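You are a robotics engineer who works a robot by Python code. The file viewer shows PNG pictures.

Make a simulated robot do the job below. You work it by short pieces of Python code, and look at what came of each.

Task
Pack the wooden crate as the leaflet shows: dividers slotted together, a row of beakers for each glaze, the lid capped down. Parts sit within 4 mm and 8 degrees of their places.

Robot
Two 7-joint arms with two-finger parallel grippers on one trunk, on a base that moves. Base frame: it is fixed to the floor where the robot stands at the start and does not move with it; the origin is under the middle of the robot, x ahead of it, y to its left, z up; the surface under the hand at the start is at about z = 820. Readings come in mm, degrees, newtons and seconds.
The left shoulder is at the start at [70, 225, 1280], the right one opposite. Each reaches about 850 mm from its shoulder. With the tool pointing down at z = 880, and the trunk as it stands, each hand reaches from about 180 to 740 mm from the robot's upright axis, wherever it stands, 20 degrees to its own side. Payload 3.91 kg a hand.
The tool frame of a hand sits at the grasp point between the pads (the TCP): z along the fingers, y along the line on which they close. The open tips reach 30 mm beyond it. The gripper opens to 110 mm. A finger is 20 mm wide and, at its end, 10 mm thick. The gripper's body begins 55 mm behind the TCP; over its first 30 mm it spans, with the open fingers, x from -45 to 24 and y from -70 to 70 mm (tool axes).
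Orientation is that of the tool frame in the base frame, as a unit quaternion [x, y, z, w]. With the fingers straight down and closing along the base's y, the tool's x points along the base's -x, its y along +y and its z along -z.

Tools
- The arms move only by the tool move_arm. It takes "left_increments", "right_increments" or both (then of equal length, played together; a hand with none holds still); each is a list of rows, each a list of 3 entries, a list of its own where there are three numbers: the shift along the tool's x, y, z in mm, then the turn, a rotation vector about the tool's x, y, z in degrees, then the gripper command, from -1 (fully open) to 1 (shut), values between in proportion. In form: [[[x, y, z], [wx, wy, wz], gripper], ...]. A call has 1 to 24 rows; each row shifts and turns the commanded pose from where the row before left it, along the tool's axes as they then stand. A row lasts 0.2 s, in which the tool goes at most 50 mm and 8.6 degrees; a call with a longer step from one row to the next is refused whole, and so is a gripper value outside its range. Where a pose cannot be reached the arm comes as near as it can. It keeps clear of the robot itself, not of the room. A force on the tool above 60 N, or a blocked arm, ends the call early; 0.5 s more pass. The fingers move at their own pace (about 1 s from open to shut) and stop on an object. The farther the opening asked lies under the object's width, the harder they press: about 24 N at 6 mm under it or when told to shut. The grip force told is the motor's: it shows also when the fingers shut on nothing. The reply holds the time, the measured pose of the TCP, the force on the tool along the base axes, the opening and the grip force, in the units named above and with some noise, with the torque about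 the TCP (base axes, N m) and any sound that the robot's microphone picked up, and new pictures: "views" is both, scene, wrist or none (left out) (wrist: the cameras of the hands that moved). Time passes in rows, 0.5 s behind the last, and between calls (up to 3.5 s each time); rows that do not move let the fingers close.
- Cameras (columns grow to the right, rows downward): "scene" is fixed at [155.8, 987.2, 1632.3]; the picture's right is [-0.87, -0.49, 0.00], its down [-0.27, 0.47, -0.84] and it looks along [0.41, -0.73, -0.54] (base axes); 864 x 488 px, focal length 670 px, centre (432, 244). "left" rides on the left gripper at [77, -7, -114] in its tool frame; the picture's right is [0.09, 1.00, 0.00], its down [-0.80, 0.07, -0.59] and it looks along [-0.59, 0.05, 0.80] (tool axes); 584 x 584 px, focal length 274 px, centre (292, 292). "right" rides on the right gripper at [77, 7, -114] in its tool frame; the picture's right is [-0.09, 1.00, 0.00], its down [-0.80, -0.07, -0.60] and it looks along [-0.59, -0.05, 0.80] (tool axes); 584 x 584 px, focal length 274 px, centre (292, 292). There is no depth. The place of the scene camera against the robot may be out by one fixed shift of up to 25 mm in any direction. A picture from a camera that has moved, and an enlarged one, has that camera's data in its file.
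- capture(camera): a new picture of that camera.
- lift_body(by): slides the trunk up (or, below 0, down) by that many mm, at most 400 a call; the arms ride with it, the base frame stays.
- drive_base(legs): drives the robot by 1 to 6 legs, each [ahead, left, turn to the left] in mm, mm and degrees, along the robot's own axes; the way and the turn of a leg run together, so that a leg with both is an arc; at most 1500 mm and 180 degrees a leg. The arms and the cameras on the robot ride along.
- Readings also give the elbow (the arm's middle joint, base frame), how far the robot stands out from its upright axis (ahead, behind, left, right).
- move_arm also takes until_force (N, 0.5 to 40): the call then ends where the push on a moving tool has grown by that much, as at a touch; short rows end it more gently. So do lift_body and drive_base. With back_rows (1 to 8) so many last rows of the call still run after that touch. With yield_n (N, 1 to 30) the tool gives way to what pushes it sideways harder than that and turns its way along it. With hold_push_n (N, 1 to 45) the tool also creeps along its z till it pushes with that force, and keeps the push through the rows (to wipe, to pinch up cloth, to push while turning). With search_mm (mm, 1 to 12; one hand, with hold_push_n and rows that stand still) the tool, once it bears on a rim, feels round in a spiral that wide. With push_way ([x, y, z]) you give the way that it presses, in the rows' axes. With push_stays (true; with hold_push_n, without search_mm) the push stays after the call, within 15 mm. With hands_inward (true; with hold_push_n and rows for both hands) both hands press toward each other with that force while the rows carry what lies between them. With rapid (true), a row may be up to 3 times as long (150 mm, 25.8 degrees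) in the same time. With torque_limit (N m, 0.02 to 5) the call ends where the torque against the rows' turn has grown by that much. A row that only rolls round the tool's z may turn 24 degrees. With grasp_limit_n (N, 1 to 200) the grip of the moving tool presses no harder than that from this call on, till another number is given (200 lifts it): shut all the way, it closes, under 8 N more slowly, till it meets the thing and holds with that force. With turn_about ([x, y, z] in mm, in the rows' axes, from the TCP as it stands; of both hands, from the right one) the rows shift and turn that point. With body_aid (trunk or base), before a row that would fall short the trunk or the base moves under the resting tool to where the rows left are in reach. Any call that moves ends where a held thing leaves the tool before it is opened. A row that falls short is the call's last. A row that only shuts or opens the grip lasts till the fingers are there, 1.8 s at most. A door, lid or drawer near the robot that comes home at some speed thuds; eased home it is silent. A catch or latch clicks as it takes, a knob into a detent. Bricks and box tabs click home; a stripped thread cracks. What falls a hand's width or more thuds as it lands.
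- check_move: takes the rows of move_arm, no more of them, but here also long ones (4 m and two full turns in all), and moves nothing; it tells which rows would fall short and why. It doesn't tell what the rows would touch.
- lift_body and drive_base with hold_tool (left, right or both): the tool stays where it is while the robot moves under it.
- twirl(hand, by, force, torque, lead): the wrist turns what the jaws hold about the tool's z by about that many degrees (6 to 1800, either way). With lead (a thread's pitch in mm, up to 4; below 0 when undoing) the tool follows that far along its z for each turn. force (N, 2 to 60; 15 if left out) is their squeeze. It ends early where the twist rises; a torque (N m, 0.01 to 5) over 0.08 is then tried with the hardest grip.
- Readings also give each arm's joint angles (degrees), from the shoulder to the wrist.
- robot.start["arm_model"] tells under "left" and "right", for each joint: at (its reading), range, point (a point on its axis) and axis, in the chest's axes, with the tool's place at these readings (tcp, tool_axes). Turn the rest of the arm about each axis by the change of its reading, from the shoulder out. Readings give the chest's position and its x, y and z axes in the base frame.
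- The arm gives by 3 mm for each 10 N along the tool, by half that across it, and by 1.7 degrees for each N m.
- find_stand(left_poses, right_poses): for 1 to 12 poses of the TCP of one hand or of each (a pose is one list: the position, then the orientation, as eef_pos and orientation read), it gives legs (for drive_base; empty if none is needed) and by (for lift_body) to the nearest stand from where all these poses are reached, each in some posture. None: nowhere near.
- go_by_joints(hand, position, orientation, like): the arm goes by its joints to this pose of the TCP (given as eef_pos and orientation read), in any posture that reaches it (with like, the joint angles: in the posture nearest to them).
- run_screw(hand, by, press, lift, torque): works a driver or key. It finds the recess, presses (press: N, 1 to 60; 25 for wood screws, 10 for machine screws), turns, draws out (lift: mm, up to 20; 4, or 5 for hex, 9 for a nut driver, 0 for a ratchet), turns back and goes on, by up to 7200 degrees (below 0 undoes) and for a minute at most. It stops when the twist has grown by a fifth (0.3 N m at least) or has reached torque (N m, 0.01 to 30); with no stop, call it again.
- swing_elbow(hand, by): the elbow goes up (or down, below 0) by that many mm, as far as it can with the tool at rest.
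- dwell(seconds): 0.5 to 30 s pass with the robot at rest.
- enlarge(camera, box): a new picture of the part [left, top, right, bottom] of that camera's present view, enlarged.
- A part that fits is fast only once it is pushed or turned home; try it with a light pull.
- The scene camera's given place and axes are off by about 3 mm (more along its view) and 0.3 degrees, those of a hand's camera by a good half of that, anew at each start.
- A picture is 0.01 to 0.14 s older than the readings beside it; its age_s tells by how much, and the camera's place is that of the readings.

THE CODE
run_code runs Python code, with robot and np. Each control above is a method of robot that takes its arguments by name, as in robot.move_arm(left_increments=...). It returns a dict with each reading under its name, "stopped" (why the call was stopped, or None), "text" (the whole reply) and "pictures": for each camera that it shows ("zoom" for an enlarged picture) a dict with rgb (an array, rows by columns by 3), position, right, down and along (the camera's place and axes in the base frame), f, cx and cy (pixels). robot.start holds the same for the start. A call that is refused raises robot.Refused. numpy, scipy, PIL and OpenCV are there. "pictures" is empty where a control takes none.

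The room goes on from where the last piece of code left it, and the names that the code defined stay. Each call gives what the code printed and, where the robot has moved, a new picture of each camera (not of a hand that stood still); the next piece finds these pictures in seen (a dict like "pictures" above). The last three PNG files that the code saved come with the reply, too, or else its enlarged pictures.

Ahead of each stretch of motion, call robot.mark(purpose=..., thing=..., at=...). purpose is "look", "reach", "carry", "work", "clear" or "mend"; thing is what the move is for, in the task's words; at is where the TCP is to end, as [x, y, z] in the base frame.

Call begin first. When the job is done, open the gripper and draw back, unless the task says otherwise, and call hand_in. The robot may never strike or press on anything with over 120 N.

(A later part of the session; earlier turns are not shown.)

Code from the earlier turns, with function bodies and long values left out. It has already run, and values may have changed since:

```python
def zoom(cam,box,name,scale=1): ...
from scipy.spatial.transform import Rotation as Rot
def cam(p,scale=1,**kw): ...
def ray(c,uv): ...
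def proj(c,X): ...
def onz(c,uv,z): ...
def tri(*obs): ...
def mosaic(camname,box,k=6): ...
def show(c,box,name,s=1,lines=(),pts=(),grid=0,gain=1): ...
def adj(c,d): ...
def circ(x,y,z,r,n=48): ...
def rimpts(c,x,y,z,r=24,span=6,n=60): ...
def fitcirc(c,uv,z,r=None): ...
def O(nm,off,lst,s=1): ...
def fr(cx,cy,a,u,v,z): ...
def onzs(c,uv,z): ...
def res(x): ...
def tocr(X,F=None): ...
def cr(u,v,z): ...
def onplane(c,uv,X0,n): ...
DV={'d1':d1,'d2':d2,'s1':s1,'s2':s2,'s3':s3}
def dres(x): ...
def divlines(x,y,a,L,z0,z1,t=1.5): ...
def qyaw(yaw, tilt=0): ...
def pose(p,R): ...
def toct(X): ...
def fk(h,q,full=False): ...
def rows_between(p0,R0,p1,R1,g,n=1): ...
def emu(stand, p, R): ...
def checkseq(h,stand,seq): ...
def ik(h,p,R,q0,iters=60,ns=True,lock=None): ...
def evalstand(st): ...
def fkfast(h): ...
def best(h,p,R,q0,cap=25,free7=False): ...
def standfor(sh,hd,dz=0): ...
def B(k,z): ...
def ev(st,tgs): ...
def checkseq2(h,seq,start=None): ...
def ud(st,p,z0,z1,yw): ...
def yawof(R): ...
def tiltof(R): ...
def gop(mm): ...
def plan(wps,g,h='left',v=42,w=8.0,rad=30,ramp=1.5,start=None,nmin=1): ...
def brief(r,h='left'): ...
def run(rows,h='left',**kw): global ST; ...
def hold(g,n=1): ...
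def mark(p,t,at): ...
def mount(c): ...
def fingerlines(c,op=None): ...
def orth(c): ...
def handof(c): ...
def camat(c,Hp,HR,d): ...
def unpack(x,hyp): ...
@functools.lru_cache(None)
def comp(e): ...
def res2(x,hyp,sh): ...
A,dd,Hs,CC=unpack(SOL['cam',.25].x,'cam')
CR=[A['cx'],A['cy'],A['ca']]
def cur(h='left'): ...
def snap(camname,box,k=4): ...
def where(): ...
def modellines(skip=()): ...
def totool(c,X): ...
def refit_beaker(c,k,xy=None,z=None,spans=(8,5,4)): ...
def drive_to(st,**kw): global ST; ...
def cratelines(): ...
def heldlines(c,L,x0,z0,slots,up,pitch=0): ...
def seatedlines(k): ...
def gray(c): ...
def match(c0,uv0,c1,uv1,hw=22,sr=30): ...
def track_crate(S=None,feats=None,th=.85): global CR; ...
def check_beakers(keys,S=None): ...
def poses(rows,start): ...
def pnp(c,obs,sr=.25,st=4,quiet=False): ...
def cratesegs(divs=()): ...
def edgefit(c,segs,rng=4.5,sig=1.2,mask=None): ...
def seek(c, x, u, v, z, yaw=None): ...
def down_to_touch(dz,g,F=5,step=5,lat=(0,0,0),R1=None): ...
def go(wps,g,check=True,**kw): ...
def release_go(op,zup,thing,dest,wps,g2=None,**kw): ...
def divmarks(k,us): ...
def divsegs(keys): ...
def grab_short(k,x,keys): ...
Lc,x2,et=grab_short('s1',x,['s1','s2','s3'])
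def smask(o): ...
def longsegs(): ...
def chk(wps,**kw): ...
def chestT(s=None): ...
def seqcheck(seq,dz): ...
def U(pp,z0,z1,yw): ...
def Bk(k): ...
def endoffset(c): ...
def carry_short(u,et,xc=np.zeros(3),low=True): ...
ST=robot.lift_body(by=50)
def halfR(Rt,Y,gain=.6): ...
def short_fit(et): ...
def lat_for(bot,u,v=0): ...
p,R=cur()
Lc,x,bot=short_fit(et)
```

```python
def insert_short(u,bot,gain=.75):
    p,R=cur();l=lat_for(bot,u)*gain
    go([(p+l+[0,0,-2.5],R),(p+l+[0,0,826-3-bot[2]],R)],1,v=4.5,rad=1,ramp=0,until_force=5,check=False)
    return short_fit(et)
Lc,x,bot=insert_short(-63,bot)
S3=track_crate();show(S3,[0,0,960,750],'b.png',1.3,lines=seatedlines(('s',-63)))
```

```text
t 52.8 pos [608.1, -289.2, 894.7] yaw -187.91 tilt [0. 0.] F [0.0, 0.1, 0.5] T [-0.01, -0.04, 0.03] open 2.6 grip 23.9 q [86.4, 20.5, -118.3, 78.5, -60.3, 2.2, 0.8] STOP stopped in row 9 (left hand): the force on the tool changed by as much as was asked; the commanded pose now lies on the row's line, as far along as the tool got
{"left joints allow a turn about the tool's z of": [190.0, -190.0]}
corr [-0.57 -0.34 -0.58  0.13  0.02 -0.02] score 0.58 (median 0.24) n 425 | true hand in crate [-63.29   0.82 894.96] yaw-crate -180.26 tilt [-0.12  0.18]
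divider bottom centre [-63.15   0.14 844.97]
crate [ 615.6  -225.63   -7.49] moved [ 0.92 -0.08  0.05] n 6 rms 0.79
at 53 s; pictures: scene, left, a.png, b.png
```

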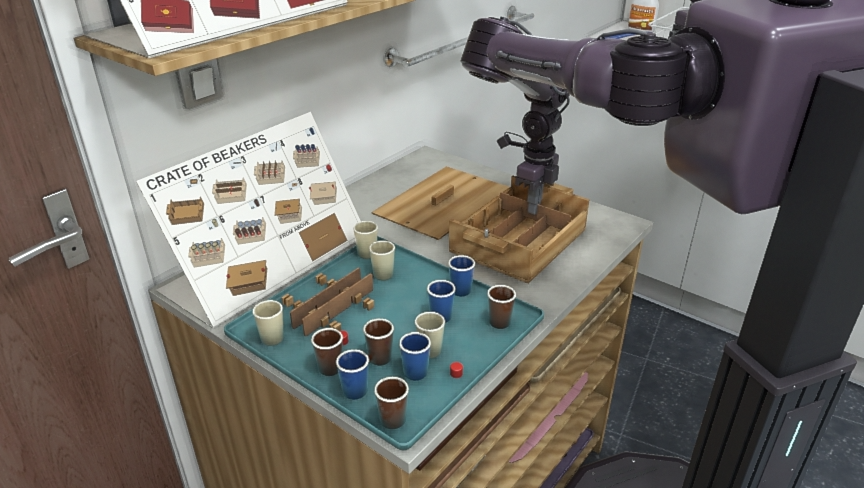

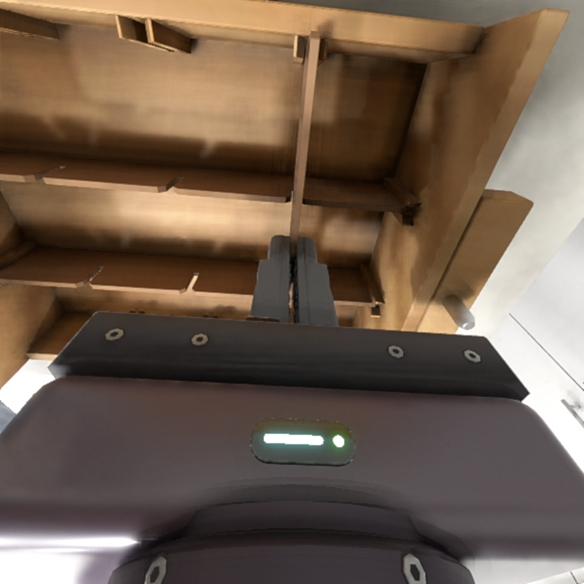

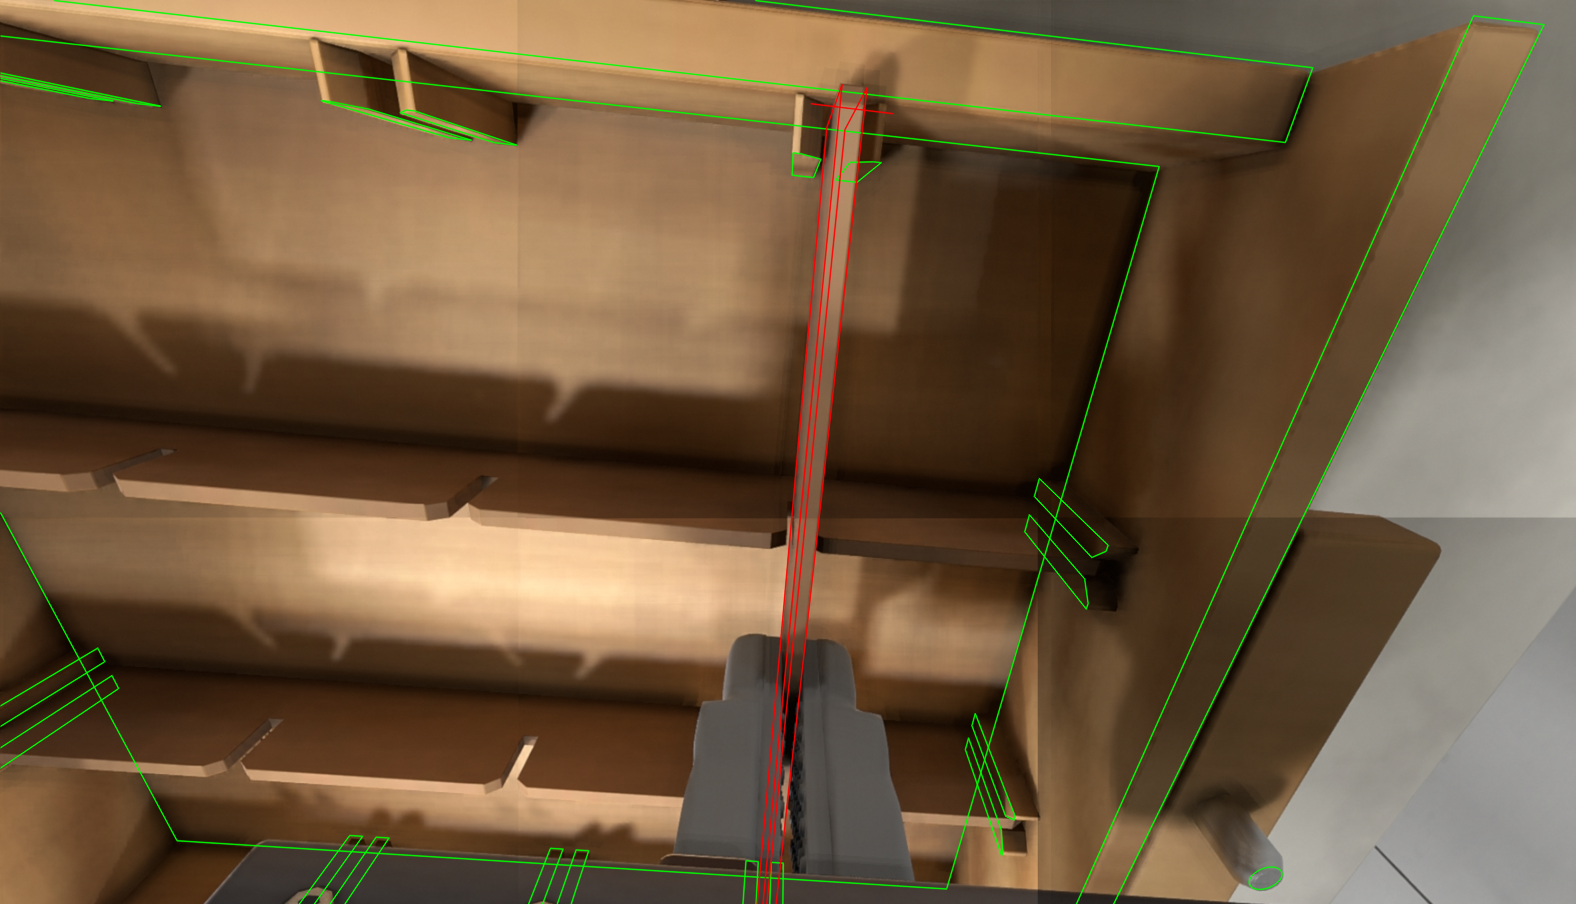

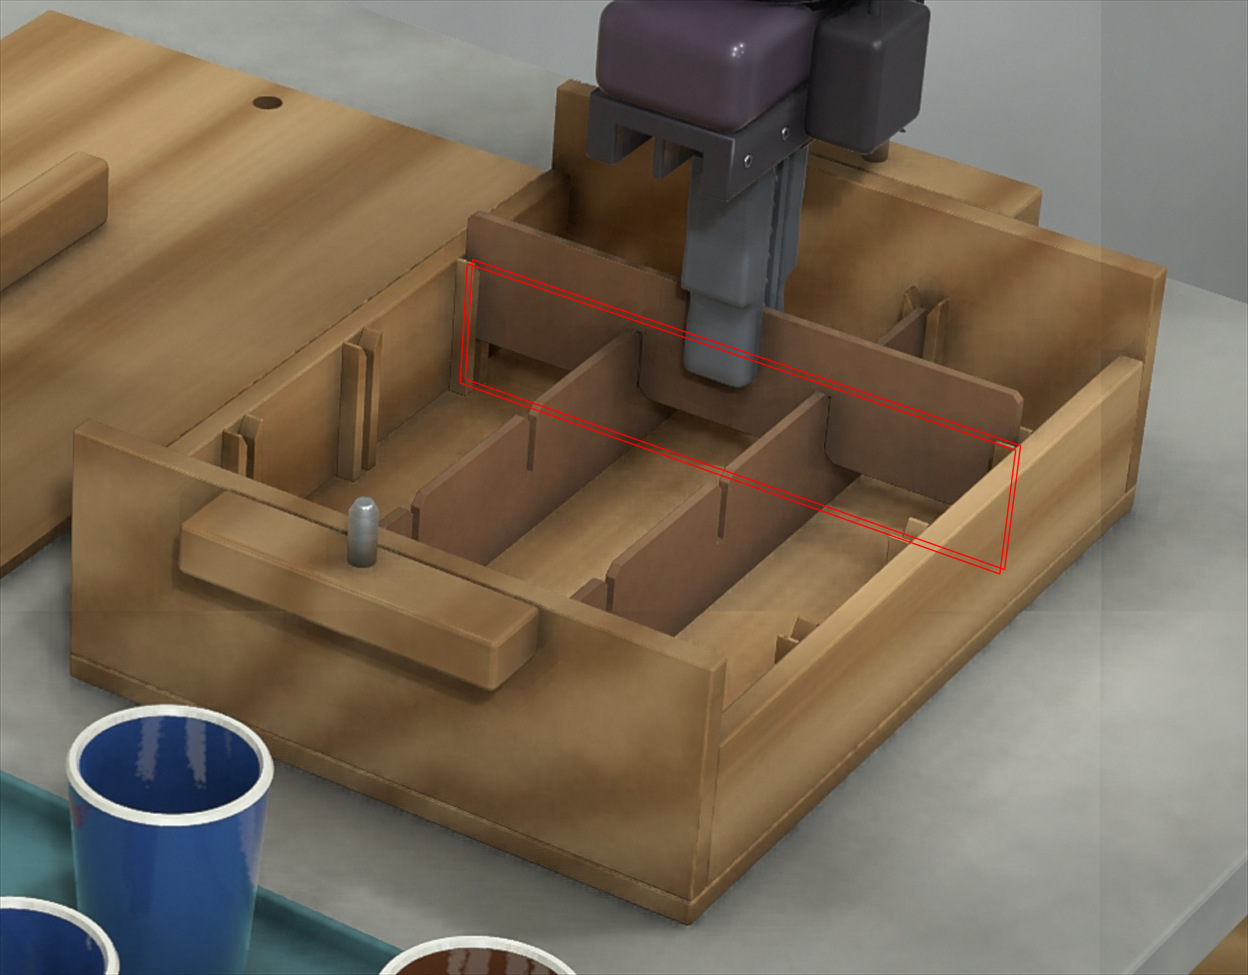

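```python
run([[[0,0,3],[0,0,0],1.0]]*7,until_force=12);p,R=where()
Lc,x,bot=short_fit(et)
S3=track_crate();show(S3,[0,0,960,750],'b.png',1.3,lines=seatedlines(('s',-63)))
```

```text
t 54.6 pos [605.3, -288.4, 877.0] yaw -187.91 tilt [-0.02 -0.23] F [1.5, -0.6, 4.5] T [0.03, -0.01, -0.02] open 2.6 grip 23.9 q [84.2, 19.5, -118.9, 76.3, -58.6, 1.5, -0.1]  
{"left joints allow a turn about the tool's z of": [190.0, -190.0]}
hand [ 608.19 -288.5   876.71] yaw -187.87 tilt [ 0.06 -0.  ]
corr [-0.76  0.35  0.05  0.08 -0.03  0.02] score 0.60 (median 0.22) n 302 | true hand in crate [-63.04   0.06 876.77] yaw-crate -180.35 tilt [0.1  0.08]
divider bottom centre [-62.96  -0.42 826.77]
crate [ 615.5  -225.58   -7.49] moved [ 0.83 -0.03  0.05] n 5 rms 0.68
at 55 s; pictures: scene, left, a.png, b.png
```

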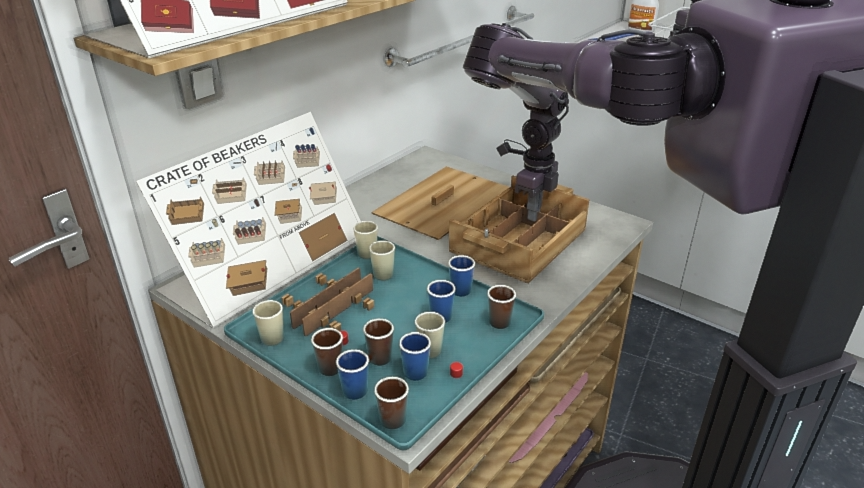

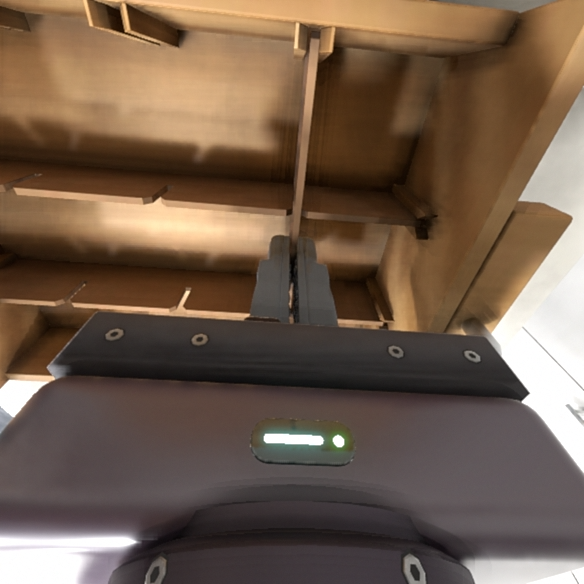

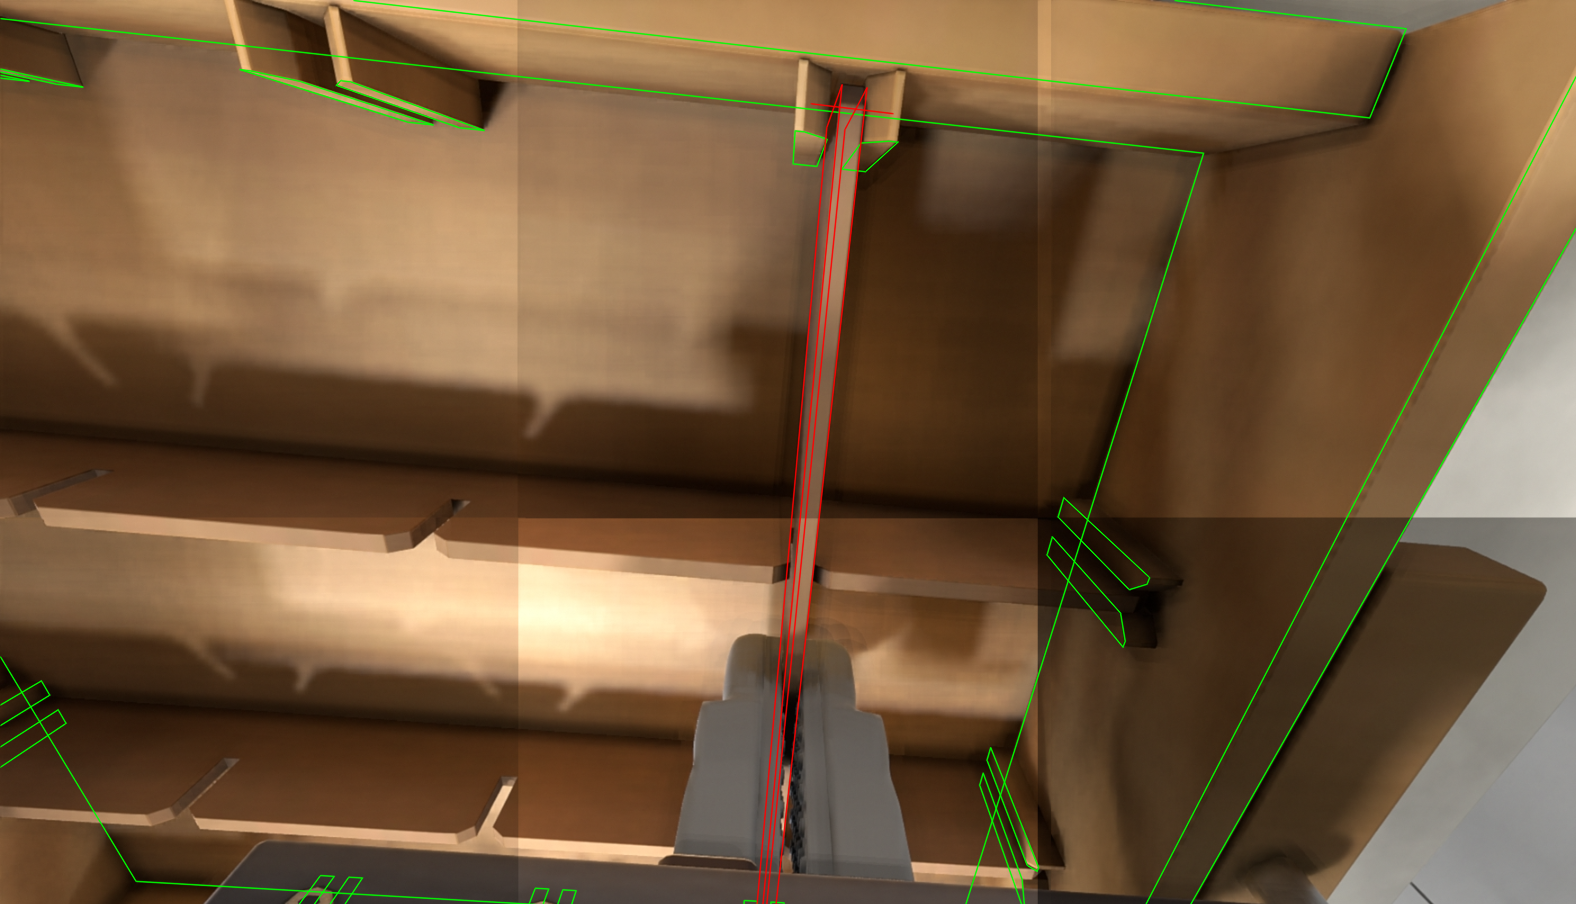

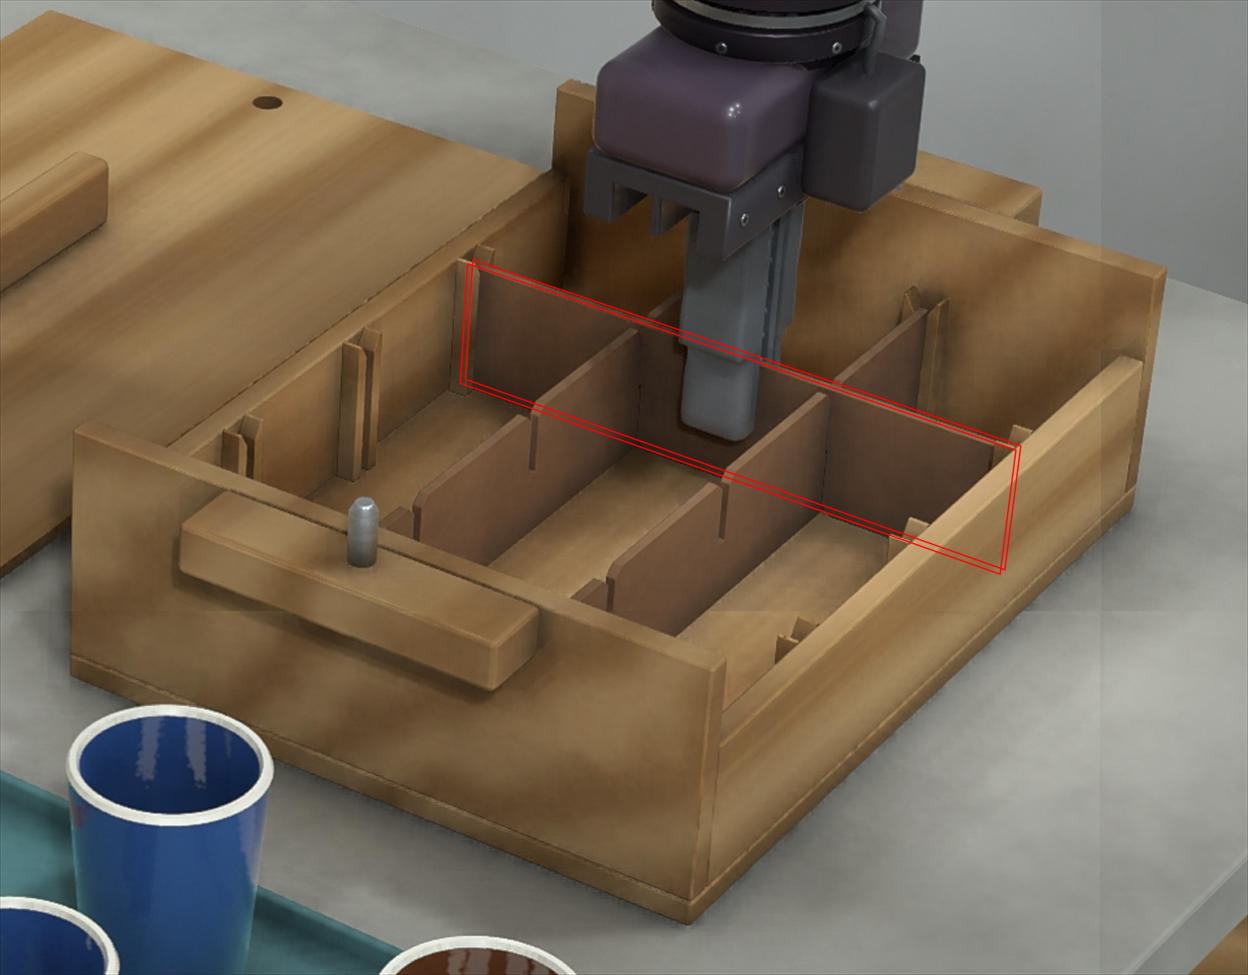

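```python
def rack_fit(keys,n='a.png'):
    c=snap('left',[170,0,460,330],4);d,x=edgefit(c,divsegs(keys),mask=lambda o:(o[:,1]>228)&(np.abs(o[:,0]-293)<65))
    show(d,[0,0,1160,1320],n,.7,lines=modellines([q for q in DV if q not in keys])+divmarks(keys[0],(90,-90)));return d,x
k='s2';X=np.array([A[k+'x'],A[k+'y']])
release_go(19,966,'cross divider',('cross divider',[*X,874]),[([X[0]-1.5,X[1],958],A[k+'a']-90),([X[0]-1.5,X[1],910],A[k+'a']-90)],rad=[35,25],v=40)
Lc,x=rack_fit(['s2','s3']);print(Lc['tcp'],X)
```

```text
t 55.8 pos [605.4, -288.9, 877.3] yaw -187.91 tilt [0. 0.] F [0.1, -1.0, 0.4] T [0.0, -0.03, 0.02] open 19.3 grip 0.1 q [84.3, 19.4, -118.8, 76.2, -58.8, 1.6, 0.0]  
{"left joints allow a turn about the tool's z of": [190.0, -190.0]}
t 60.3 pos [814.0, 189.8, 906.9] yaw -99.66 tilt [ 0.06 -0.25] F [-0.1, -0.6, -0.4] T [0.02, 0.01, -0.02] open 19.3 grip 0.0 q [83.0, 81.2, -116.0, 69.5, -58.1, 10.0, 21.1]  
{"left joints allow a turn about the tool's z of": [200.0, -150.0]}
corr [ 1.24 -0.9  -1.06  0.03 -0.01  0.06] score 0.60 (median 0.15) n 198 | true hand in crate [437.49 144.8  905.7 ] yaw-crate -91.99 tilt [ 0.11 -0.02]
[816.08 189.31 905.7 ] [813.1  189.97]
at 60 s; pictures: scene, left, a.png
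```

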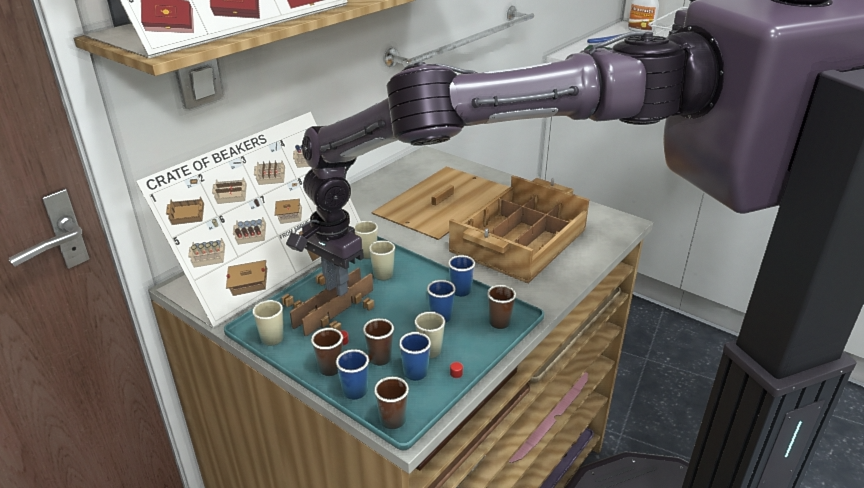

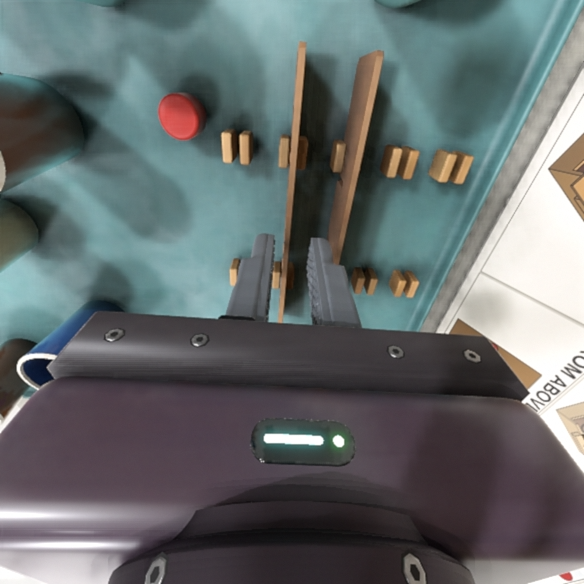

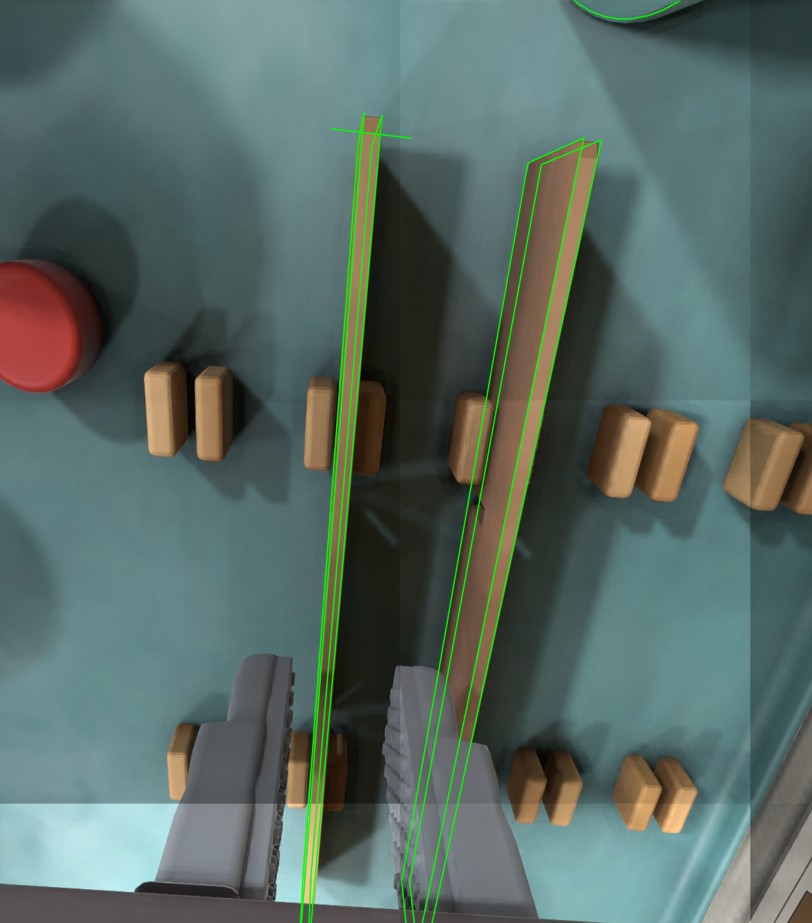

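```python
def close_short(et):
    run([[[0,round(float(et[1])*.7,2),0],[0,0,0],gop(19)]]+hold(1) if abs(et[1])>.9 else hold(1))
    assert 1.5<ST['left_opening']<4
Lc,x2,et=grab_short('s2',x+[-.5,0,0],['s2','s3'])
assert abs(et[1])<3 and abs(et[0])<3
close_short(et)
mark('carry','cross divider',cr(0,0,877))
Lc,x=carry_short(0,et,np.array([-2.,0,0]))
```

```text
Traceback (most recent call last):
  File "code52", line 5, in <module>
    Lc,x2,et=grab_short('s2',x+[-.5,0,0],['s2','s3'])
                             ~^~~~~~~~~~
ValueError: operands could not be broadcast together with shapes (6,) (3,)
at 60 s; pictures: none, as the robot has not moved
```

```python
Lc,x2,et=grab_short('s2',x[:3]+[-.5,0,0],['s2','s3'])
assert abs(et[1])<3 and abs(et[0])<3
close_short(et)
mark('carry','cross divider',cr(0,0,877))
Lc,x=carry_short(0,et,np.array([-2.,0,0]))
```

```text
t 61.4 pos [810.0, 189.0, 876.3] yaw -99.24 tilt [-0.09 -0.07] F [0.6, 0.3, 0.3] T [-0.01, -0.01, 0.02] open 19.3 grip 0.0 q [77.7, 78.3, -117.0, 67.0, -52.3, 12.0, 23.4]  
{"left joints allow a turn about the tool's z of": [200.0, -150.0]}
corr [ 2.67  0.01  0.12  0.1  -0.07  0.05] score 0.61 (median 0.14) n 202 | true hand in crate [438.32 140.79 874.63] yaw-crate -91.57 tilt [0.02 0.09]
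error in tool axes [-0.54  0.98  0.23]
t 62.7 pos [812.2, 190.4, 875.6] yaw -99.33 tilt [ 0.15 -0.17] F [1.7, -0.5, 0.7] T [0.0, -0.12, 0.0] open 2.3 grip 23.8 q [77.7, 78.4, -117.0, 67.0, -52.1, 12.0, 23.3]  
{"left joints allow a turn about the tool's z of": [200.0, -150.0]}
t 67.4 pos [613.5, -223.6, 933.5] yaw -187.68 tilt [-0.11  0.01] F [-0.7, 0.6, -0.6] T [0.03, -0.03, -0.03] open 2.3 grip 23.9 q [85.9, 36.4, -109.8, 93.7, -67.9, -4.7, -1.5]  
{"left joints allow a turn about the tool's z of": [180.0, -180.0]}
corr [-0.19  0.22 -0.15  0.03 -0.05  0.05] score 0.61 (median 0.29) n 706 | true hand in crate [  2.39  -1.02 932.56] yaw-crate -180.08 tilt [-0.03  0.  ]
at 67 s; pictures: scene, left, a.png
```

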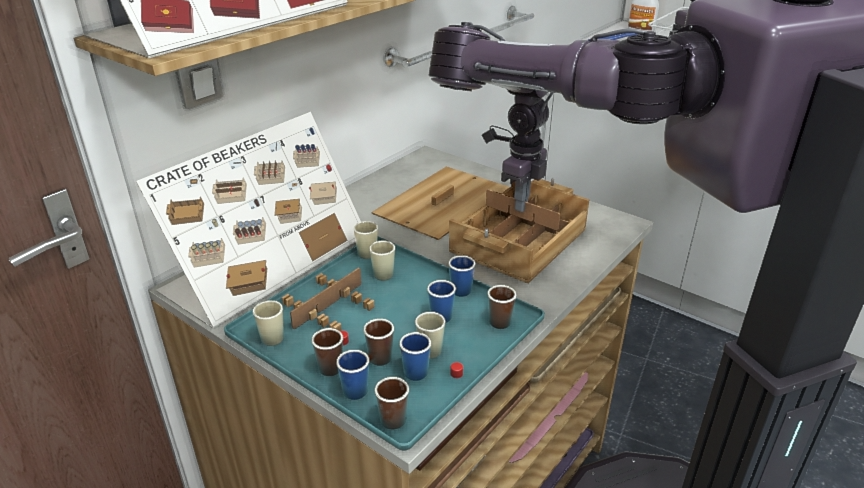

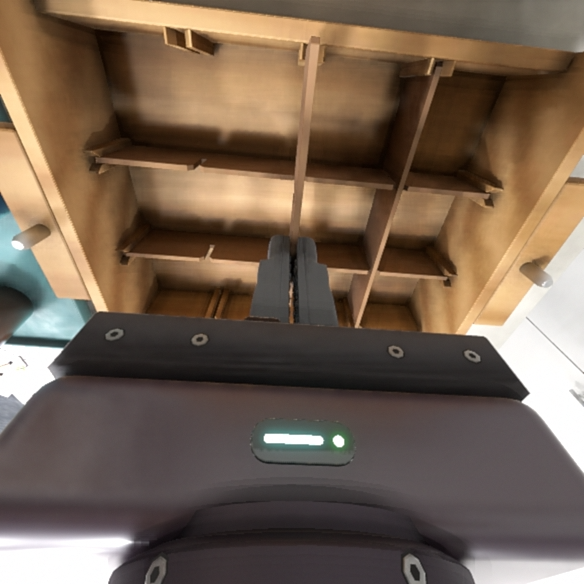

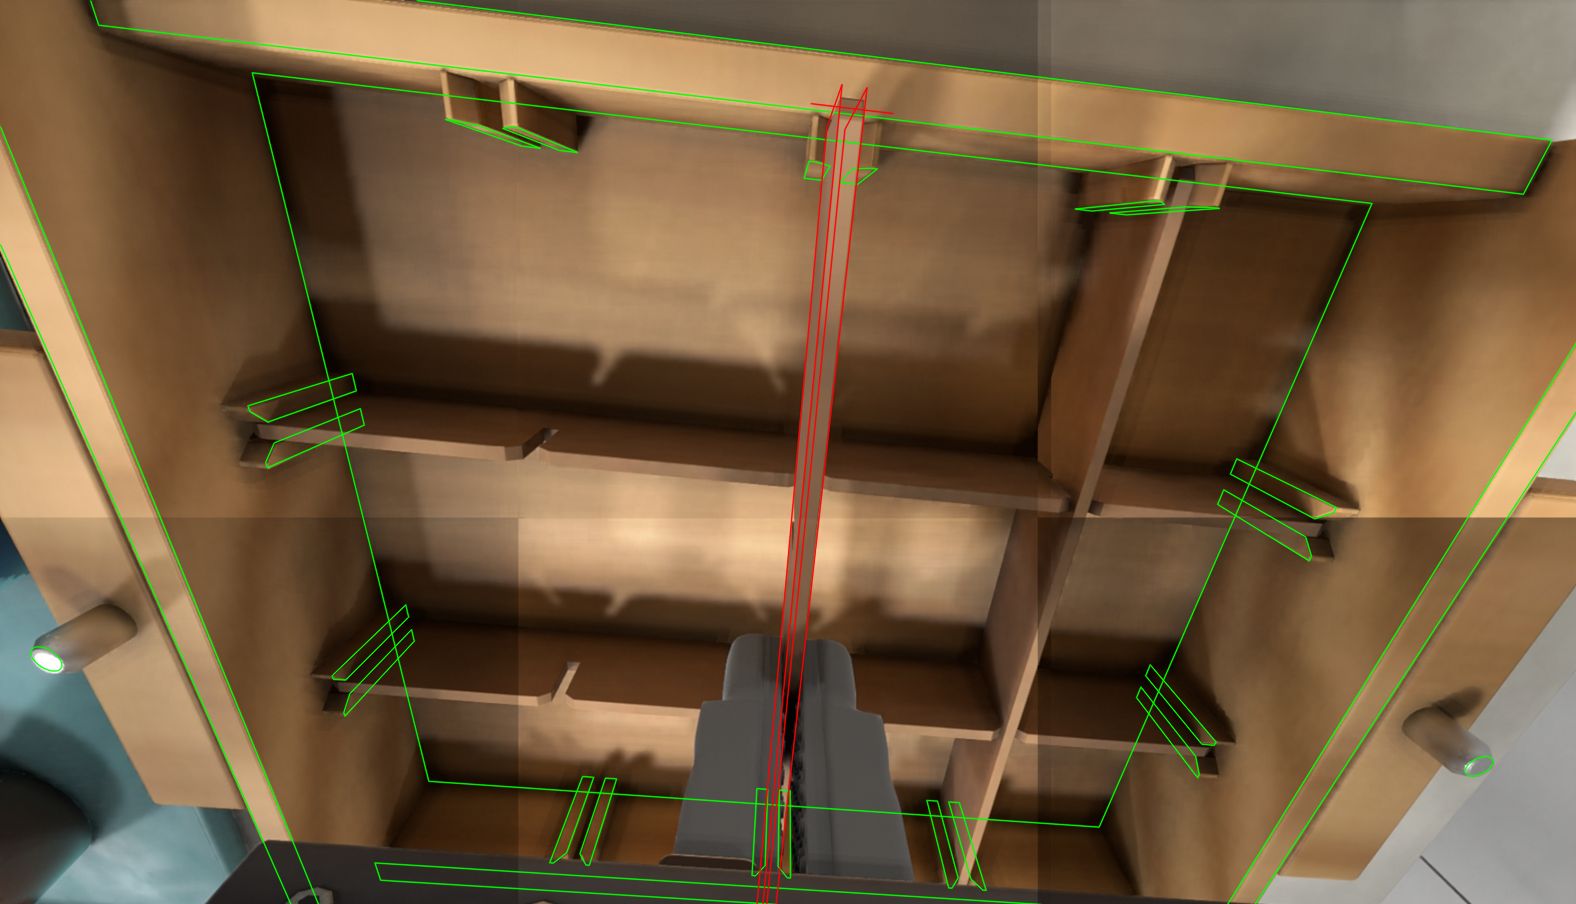

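```python
et[0]=-1.7
def place_short(u,Lc):
    bot=tocr(Lc['tcp']+Lc['Rt'].apply([et[0],0,50]));p,R=cur()
    go([(p+lat_for(bot,u)*.85+[0,0,876.5-bot[2]],halfR(Lc['Rt'],CR[2]-180))],1,v=4,ramp=0,until_force=3)
    Lc,x,bot=short_fit(et)
    assert abs(bot[0]-u)<3.2 and abs(bot[1])<3.0 and not ST['stopped']
    p,R=cur();l=lat_for(bot,u)*.75
    go([(p+l+[0,0,-2.5],R),(p+l+[0,0,826.8-3-bot[2]],R)],1,v=4.5,rad=1,ramp=0,until_force=11,check=False)
    Lc,x,bot=short_fit(et)
    S3=track_crate();show(S3,[0,0,960,750],'b.png',1.3,lines=seatedlines(('s',u)))
place_short(0,Lc)
```

```text
t 68.3 pos [617.4, -226.0, 928.5] yaw -187.68 tilt [-0.11  0.01] F [-0.5, 0.8, 1.0] T [0.04, 0.0, 0.0] open 2.3 grip 24.0 q [85.4, 35.7, -109.9, 92.0, -67.3, -4.6, -2.3]  
{"left joints allow a turn about the tool's z of": [180.0, -180.0]}
corr [0.59 0.28 0.75 0.02 0.08 0.01] score 0.61 (median 0.28) n 687 | true hand in crate [ -0.02   2.79 927.7 ] yaw-crate -180.10 tilt [-0.12 -0.01]
divider bottom centre [ -0.04   0.99 877.7 ]
t 70.8 pos [617.5, -227.2, 897.2] yaw -187.57 tilt [-0.33  0.25] F [1.5, 2.6, 1.1] T [0.07, 0.08, 0.02] open 2.3 grip 24.4 q [81.7, 33.4, -111.0, 87.4, -64.4, -5.5, -4.3] STOP stopped in row 10 (left hand): the force on the tool changed by as much as was asked; the commanded pose now lies on the row's line, as far along as the tool got
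{"left joints allow a turn about the tool's z of": [180.0, -190.0]}
corr [-0.96 -0.4   0.84  0.02  0.13  0.14] score 0.57 (median 0.25) n 560 | true hand in crate [ -0.97   2.23 896.05] yaw-crate -179.93 tilt [-0.49  0.41]
divider bottom centre [ -0.67   0.06 846.07]
crate [ 615.99 -225.93   -7.53] moved [ 1.32 -0.38  0.01] n 8 rms 0.72
at 71 s; pictures: scene, left, a.png, b.png
```

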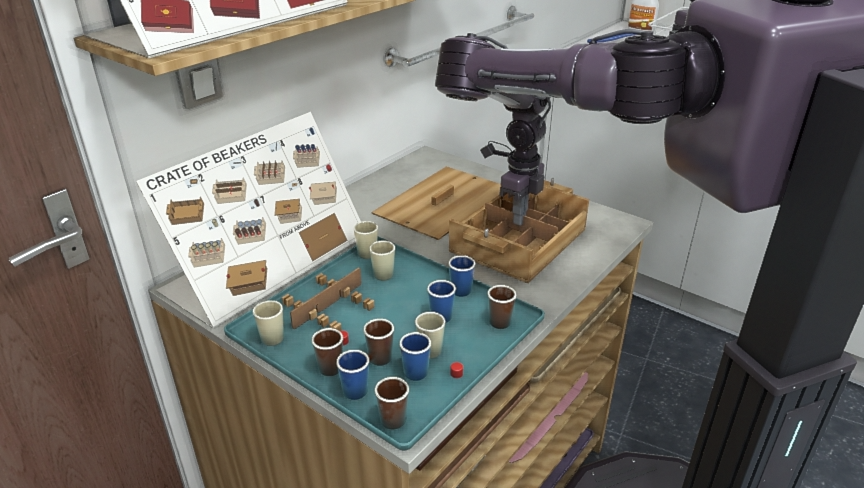

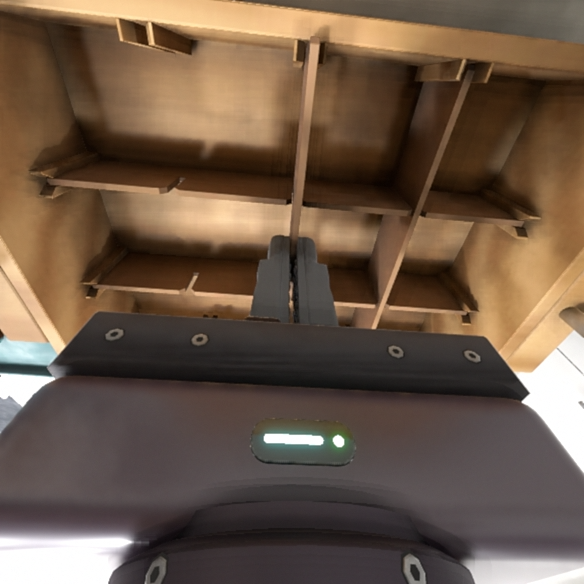

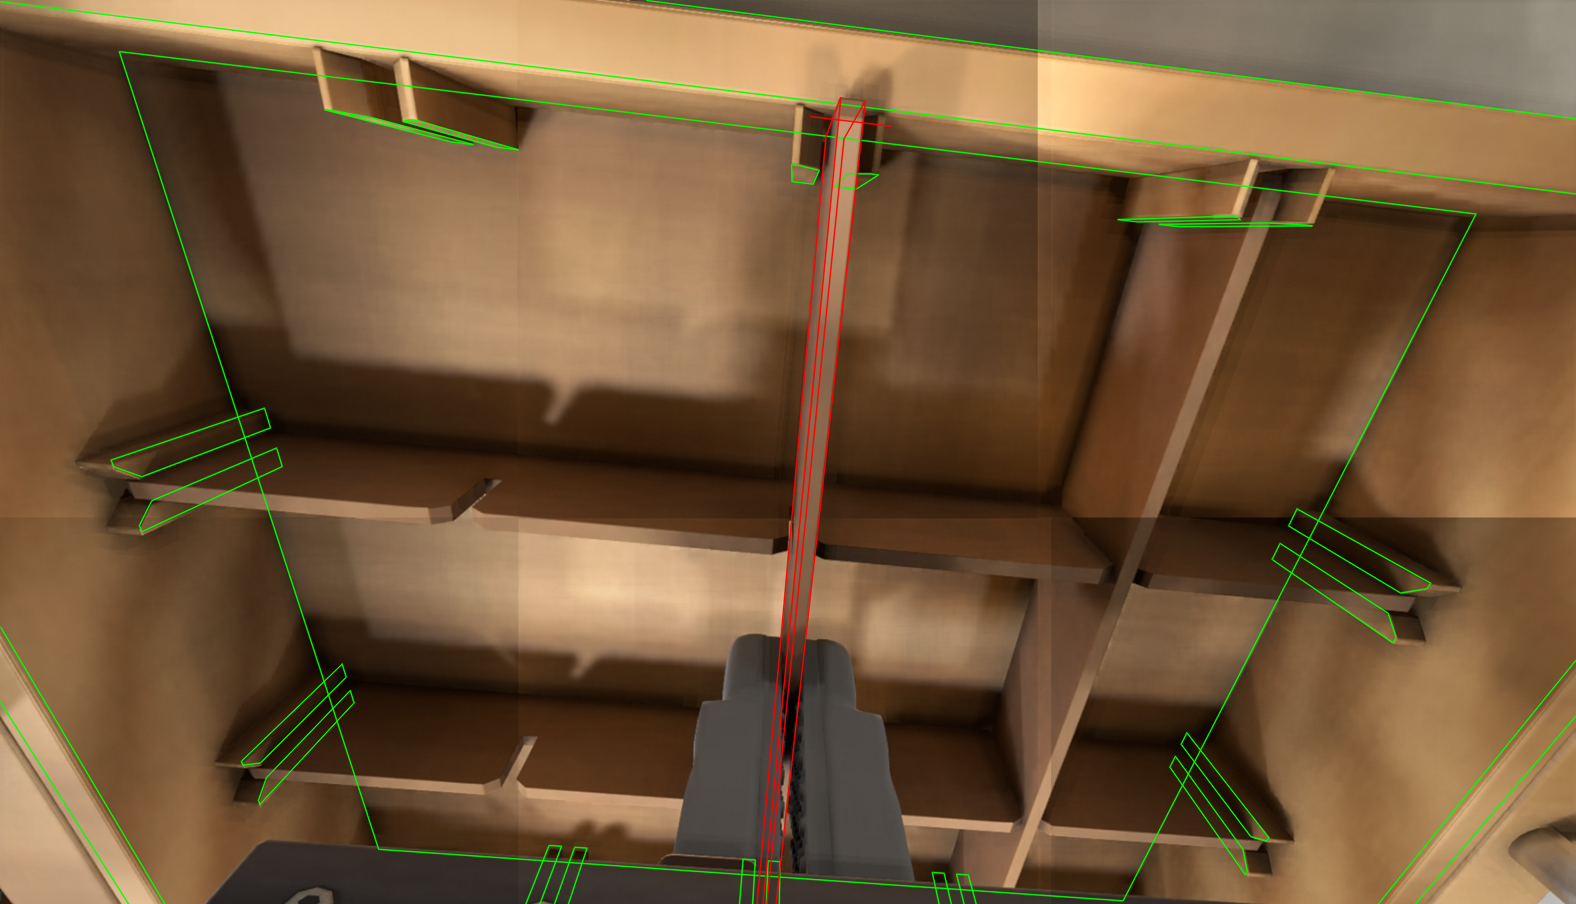

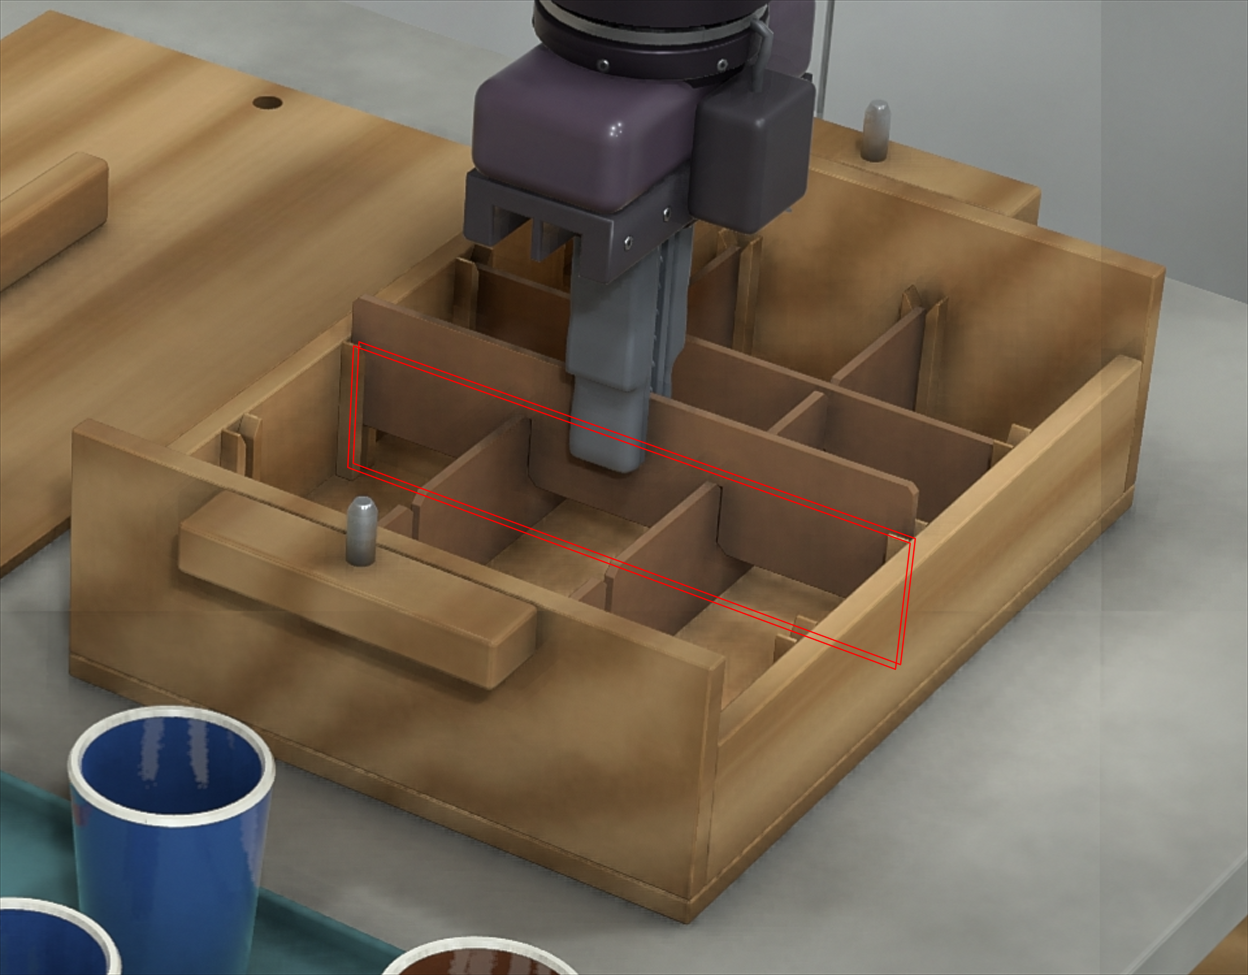

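```python
def press_short(u,du,dv,F=16):
    p,R=cur();l=cr(du,dv,0)-cr(0,0,0)
    go([(p+l+[0,0,-1],R),(np.r_[p[:2]+l[:2],873.3],R)],1,v=3,rad=.5,ramp=0,until_force=F,check=False)
    Lc,x,bot=short_fit(et)
    S3=track_crate();show(S3,[0,0,960,750],'b.png',1.3,lines=seatedlines(('s',u)))
press_short(0,.7,-.5)
```

```text
t 72.8 pos [616.6, -226.9, 878.2] yaw -187.68 tilt [-0.24 -0.1 ] F [-0.8, 1.7, 11.6] T [0.1, 0.12, -0.02] open 2.3 grip 23.8 q [79.6, 32.8, -111.5, 85.4, -62.1, -6.4, -5.7]  
{"left joints allow a turn about the tool's z of": [180.0, -190.0]}
corr [0.37 0.79 1.26 0.03 0.24 0.06] score 0.57 (median 0.24) n 390 | true hand in crate [ -0.08   1.43 878.65] yaw-crate -179.96 tilt [-0.45  0.05]
divider bottom centre [ -0.1   -0.67 828.66]
crate [ 615.96 -226.26   -7.53] moved [ 1.29 -0.72  0.01] n 8 rms 0.71
at 73 s; pictures: scene, left, a.png, b.png
```

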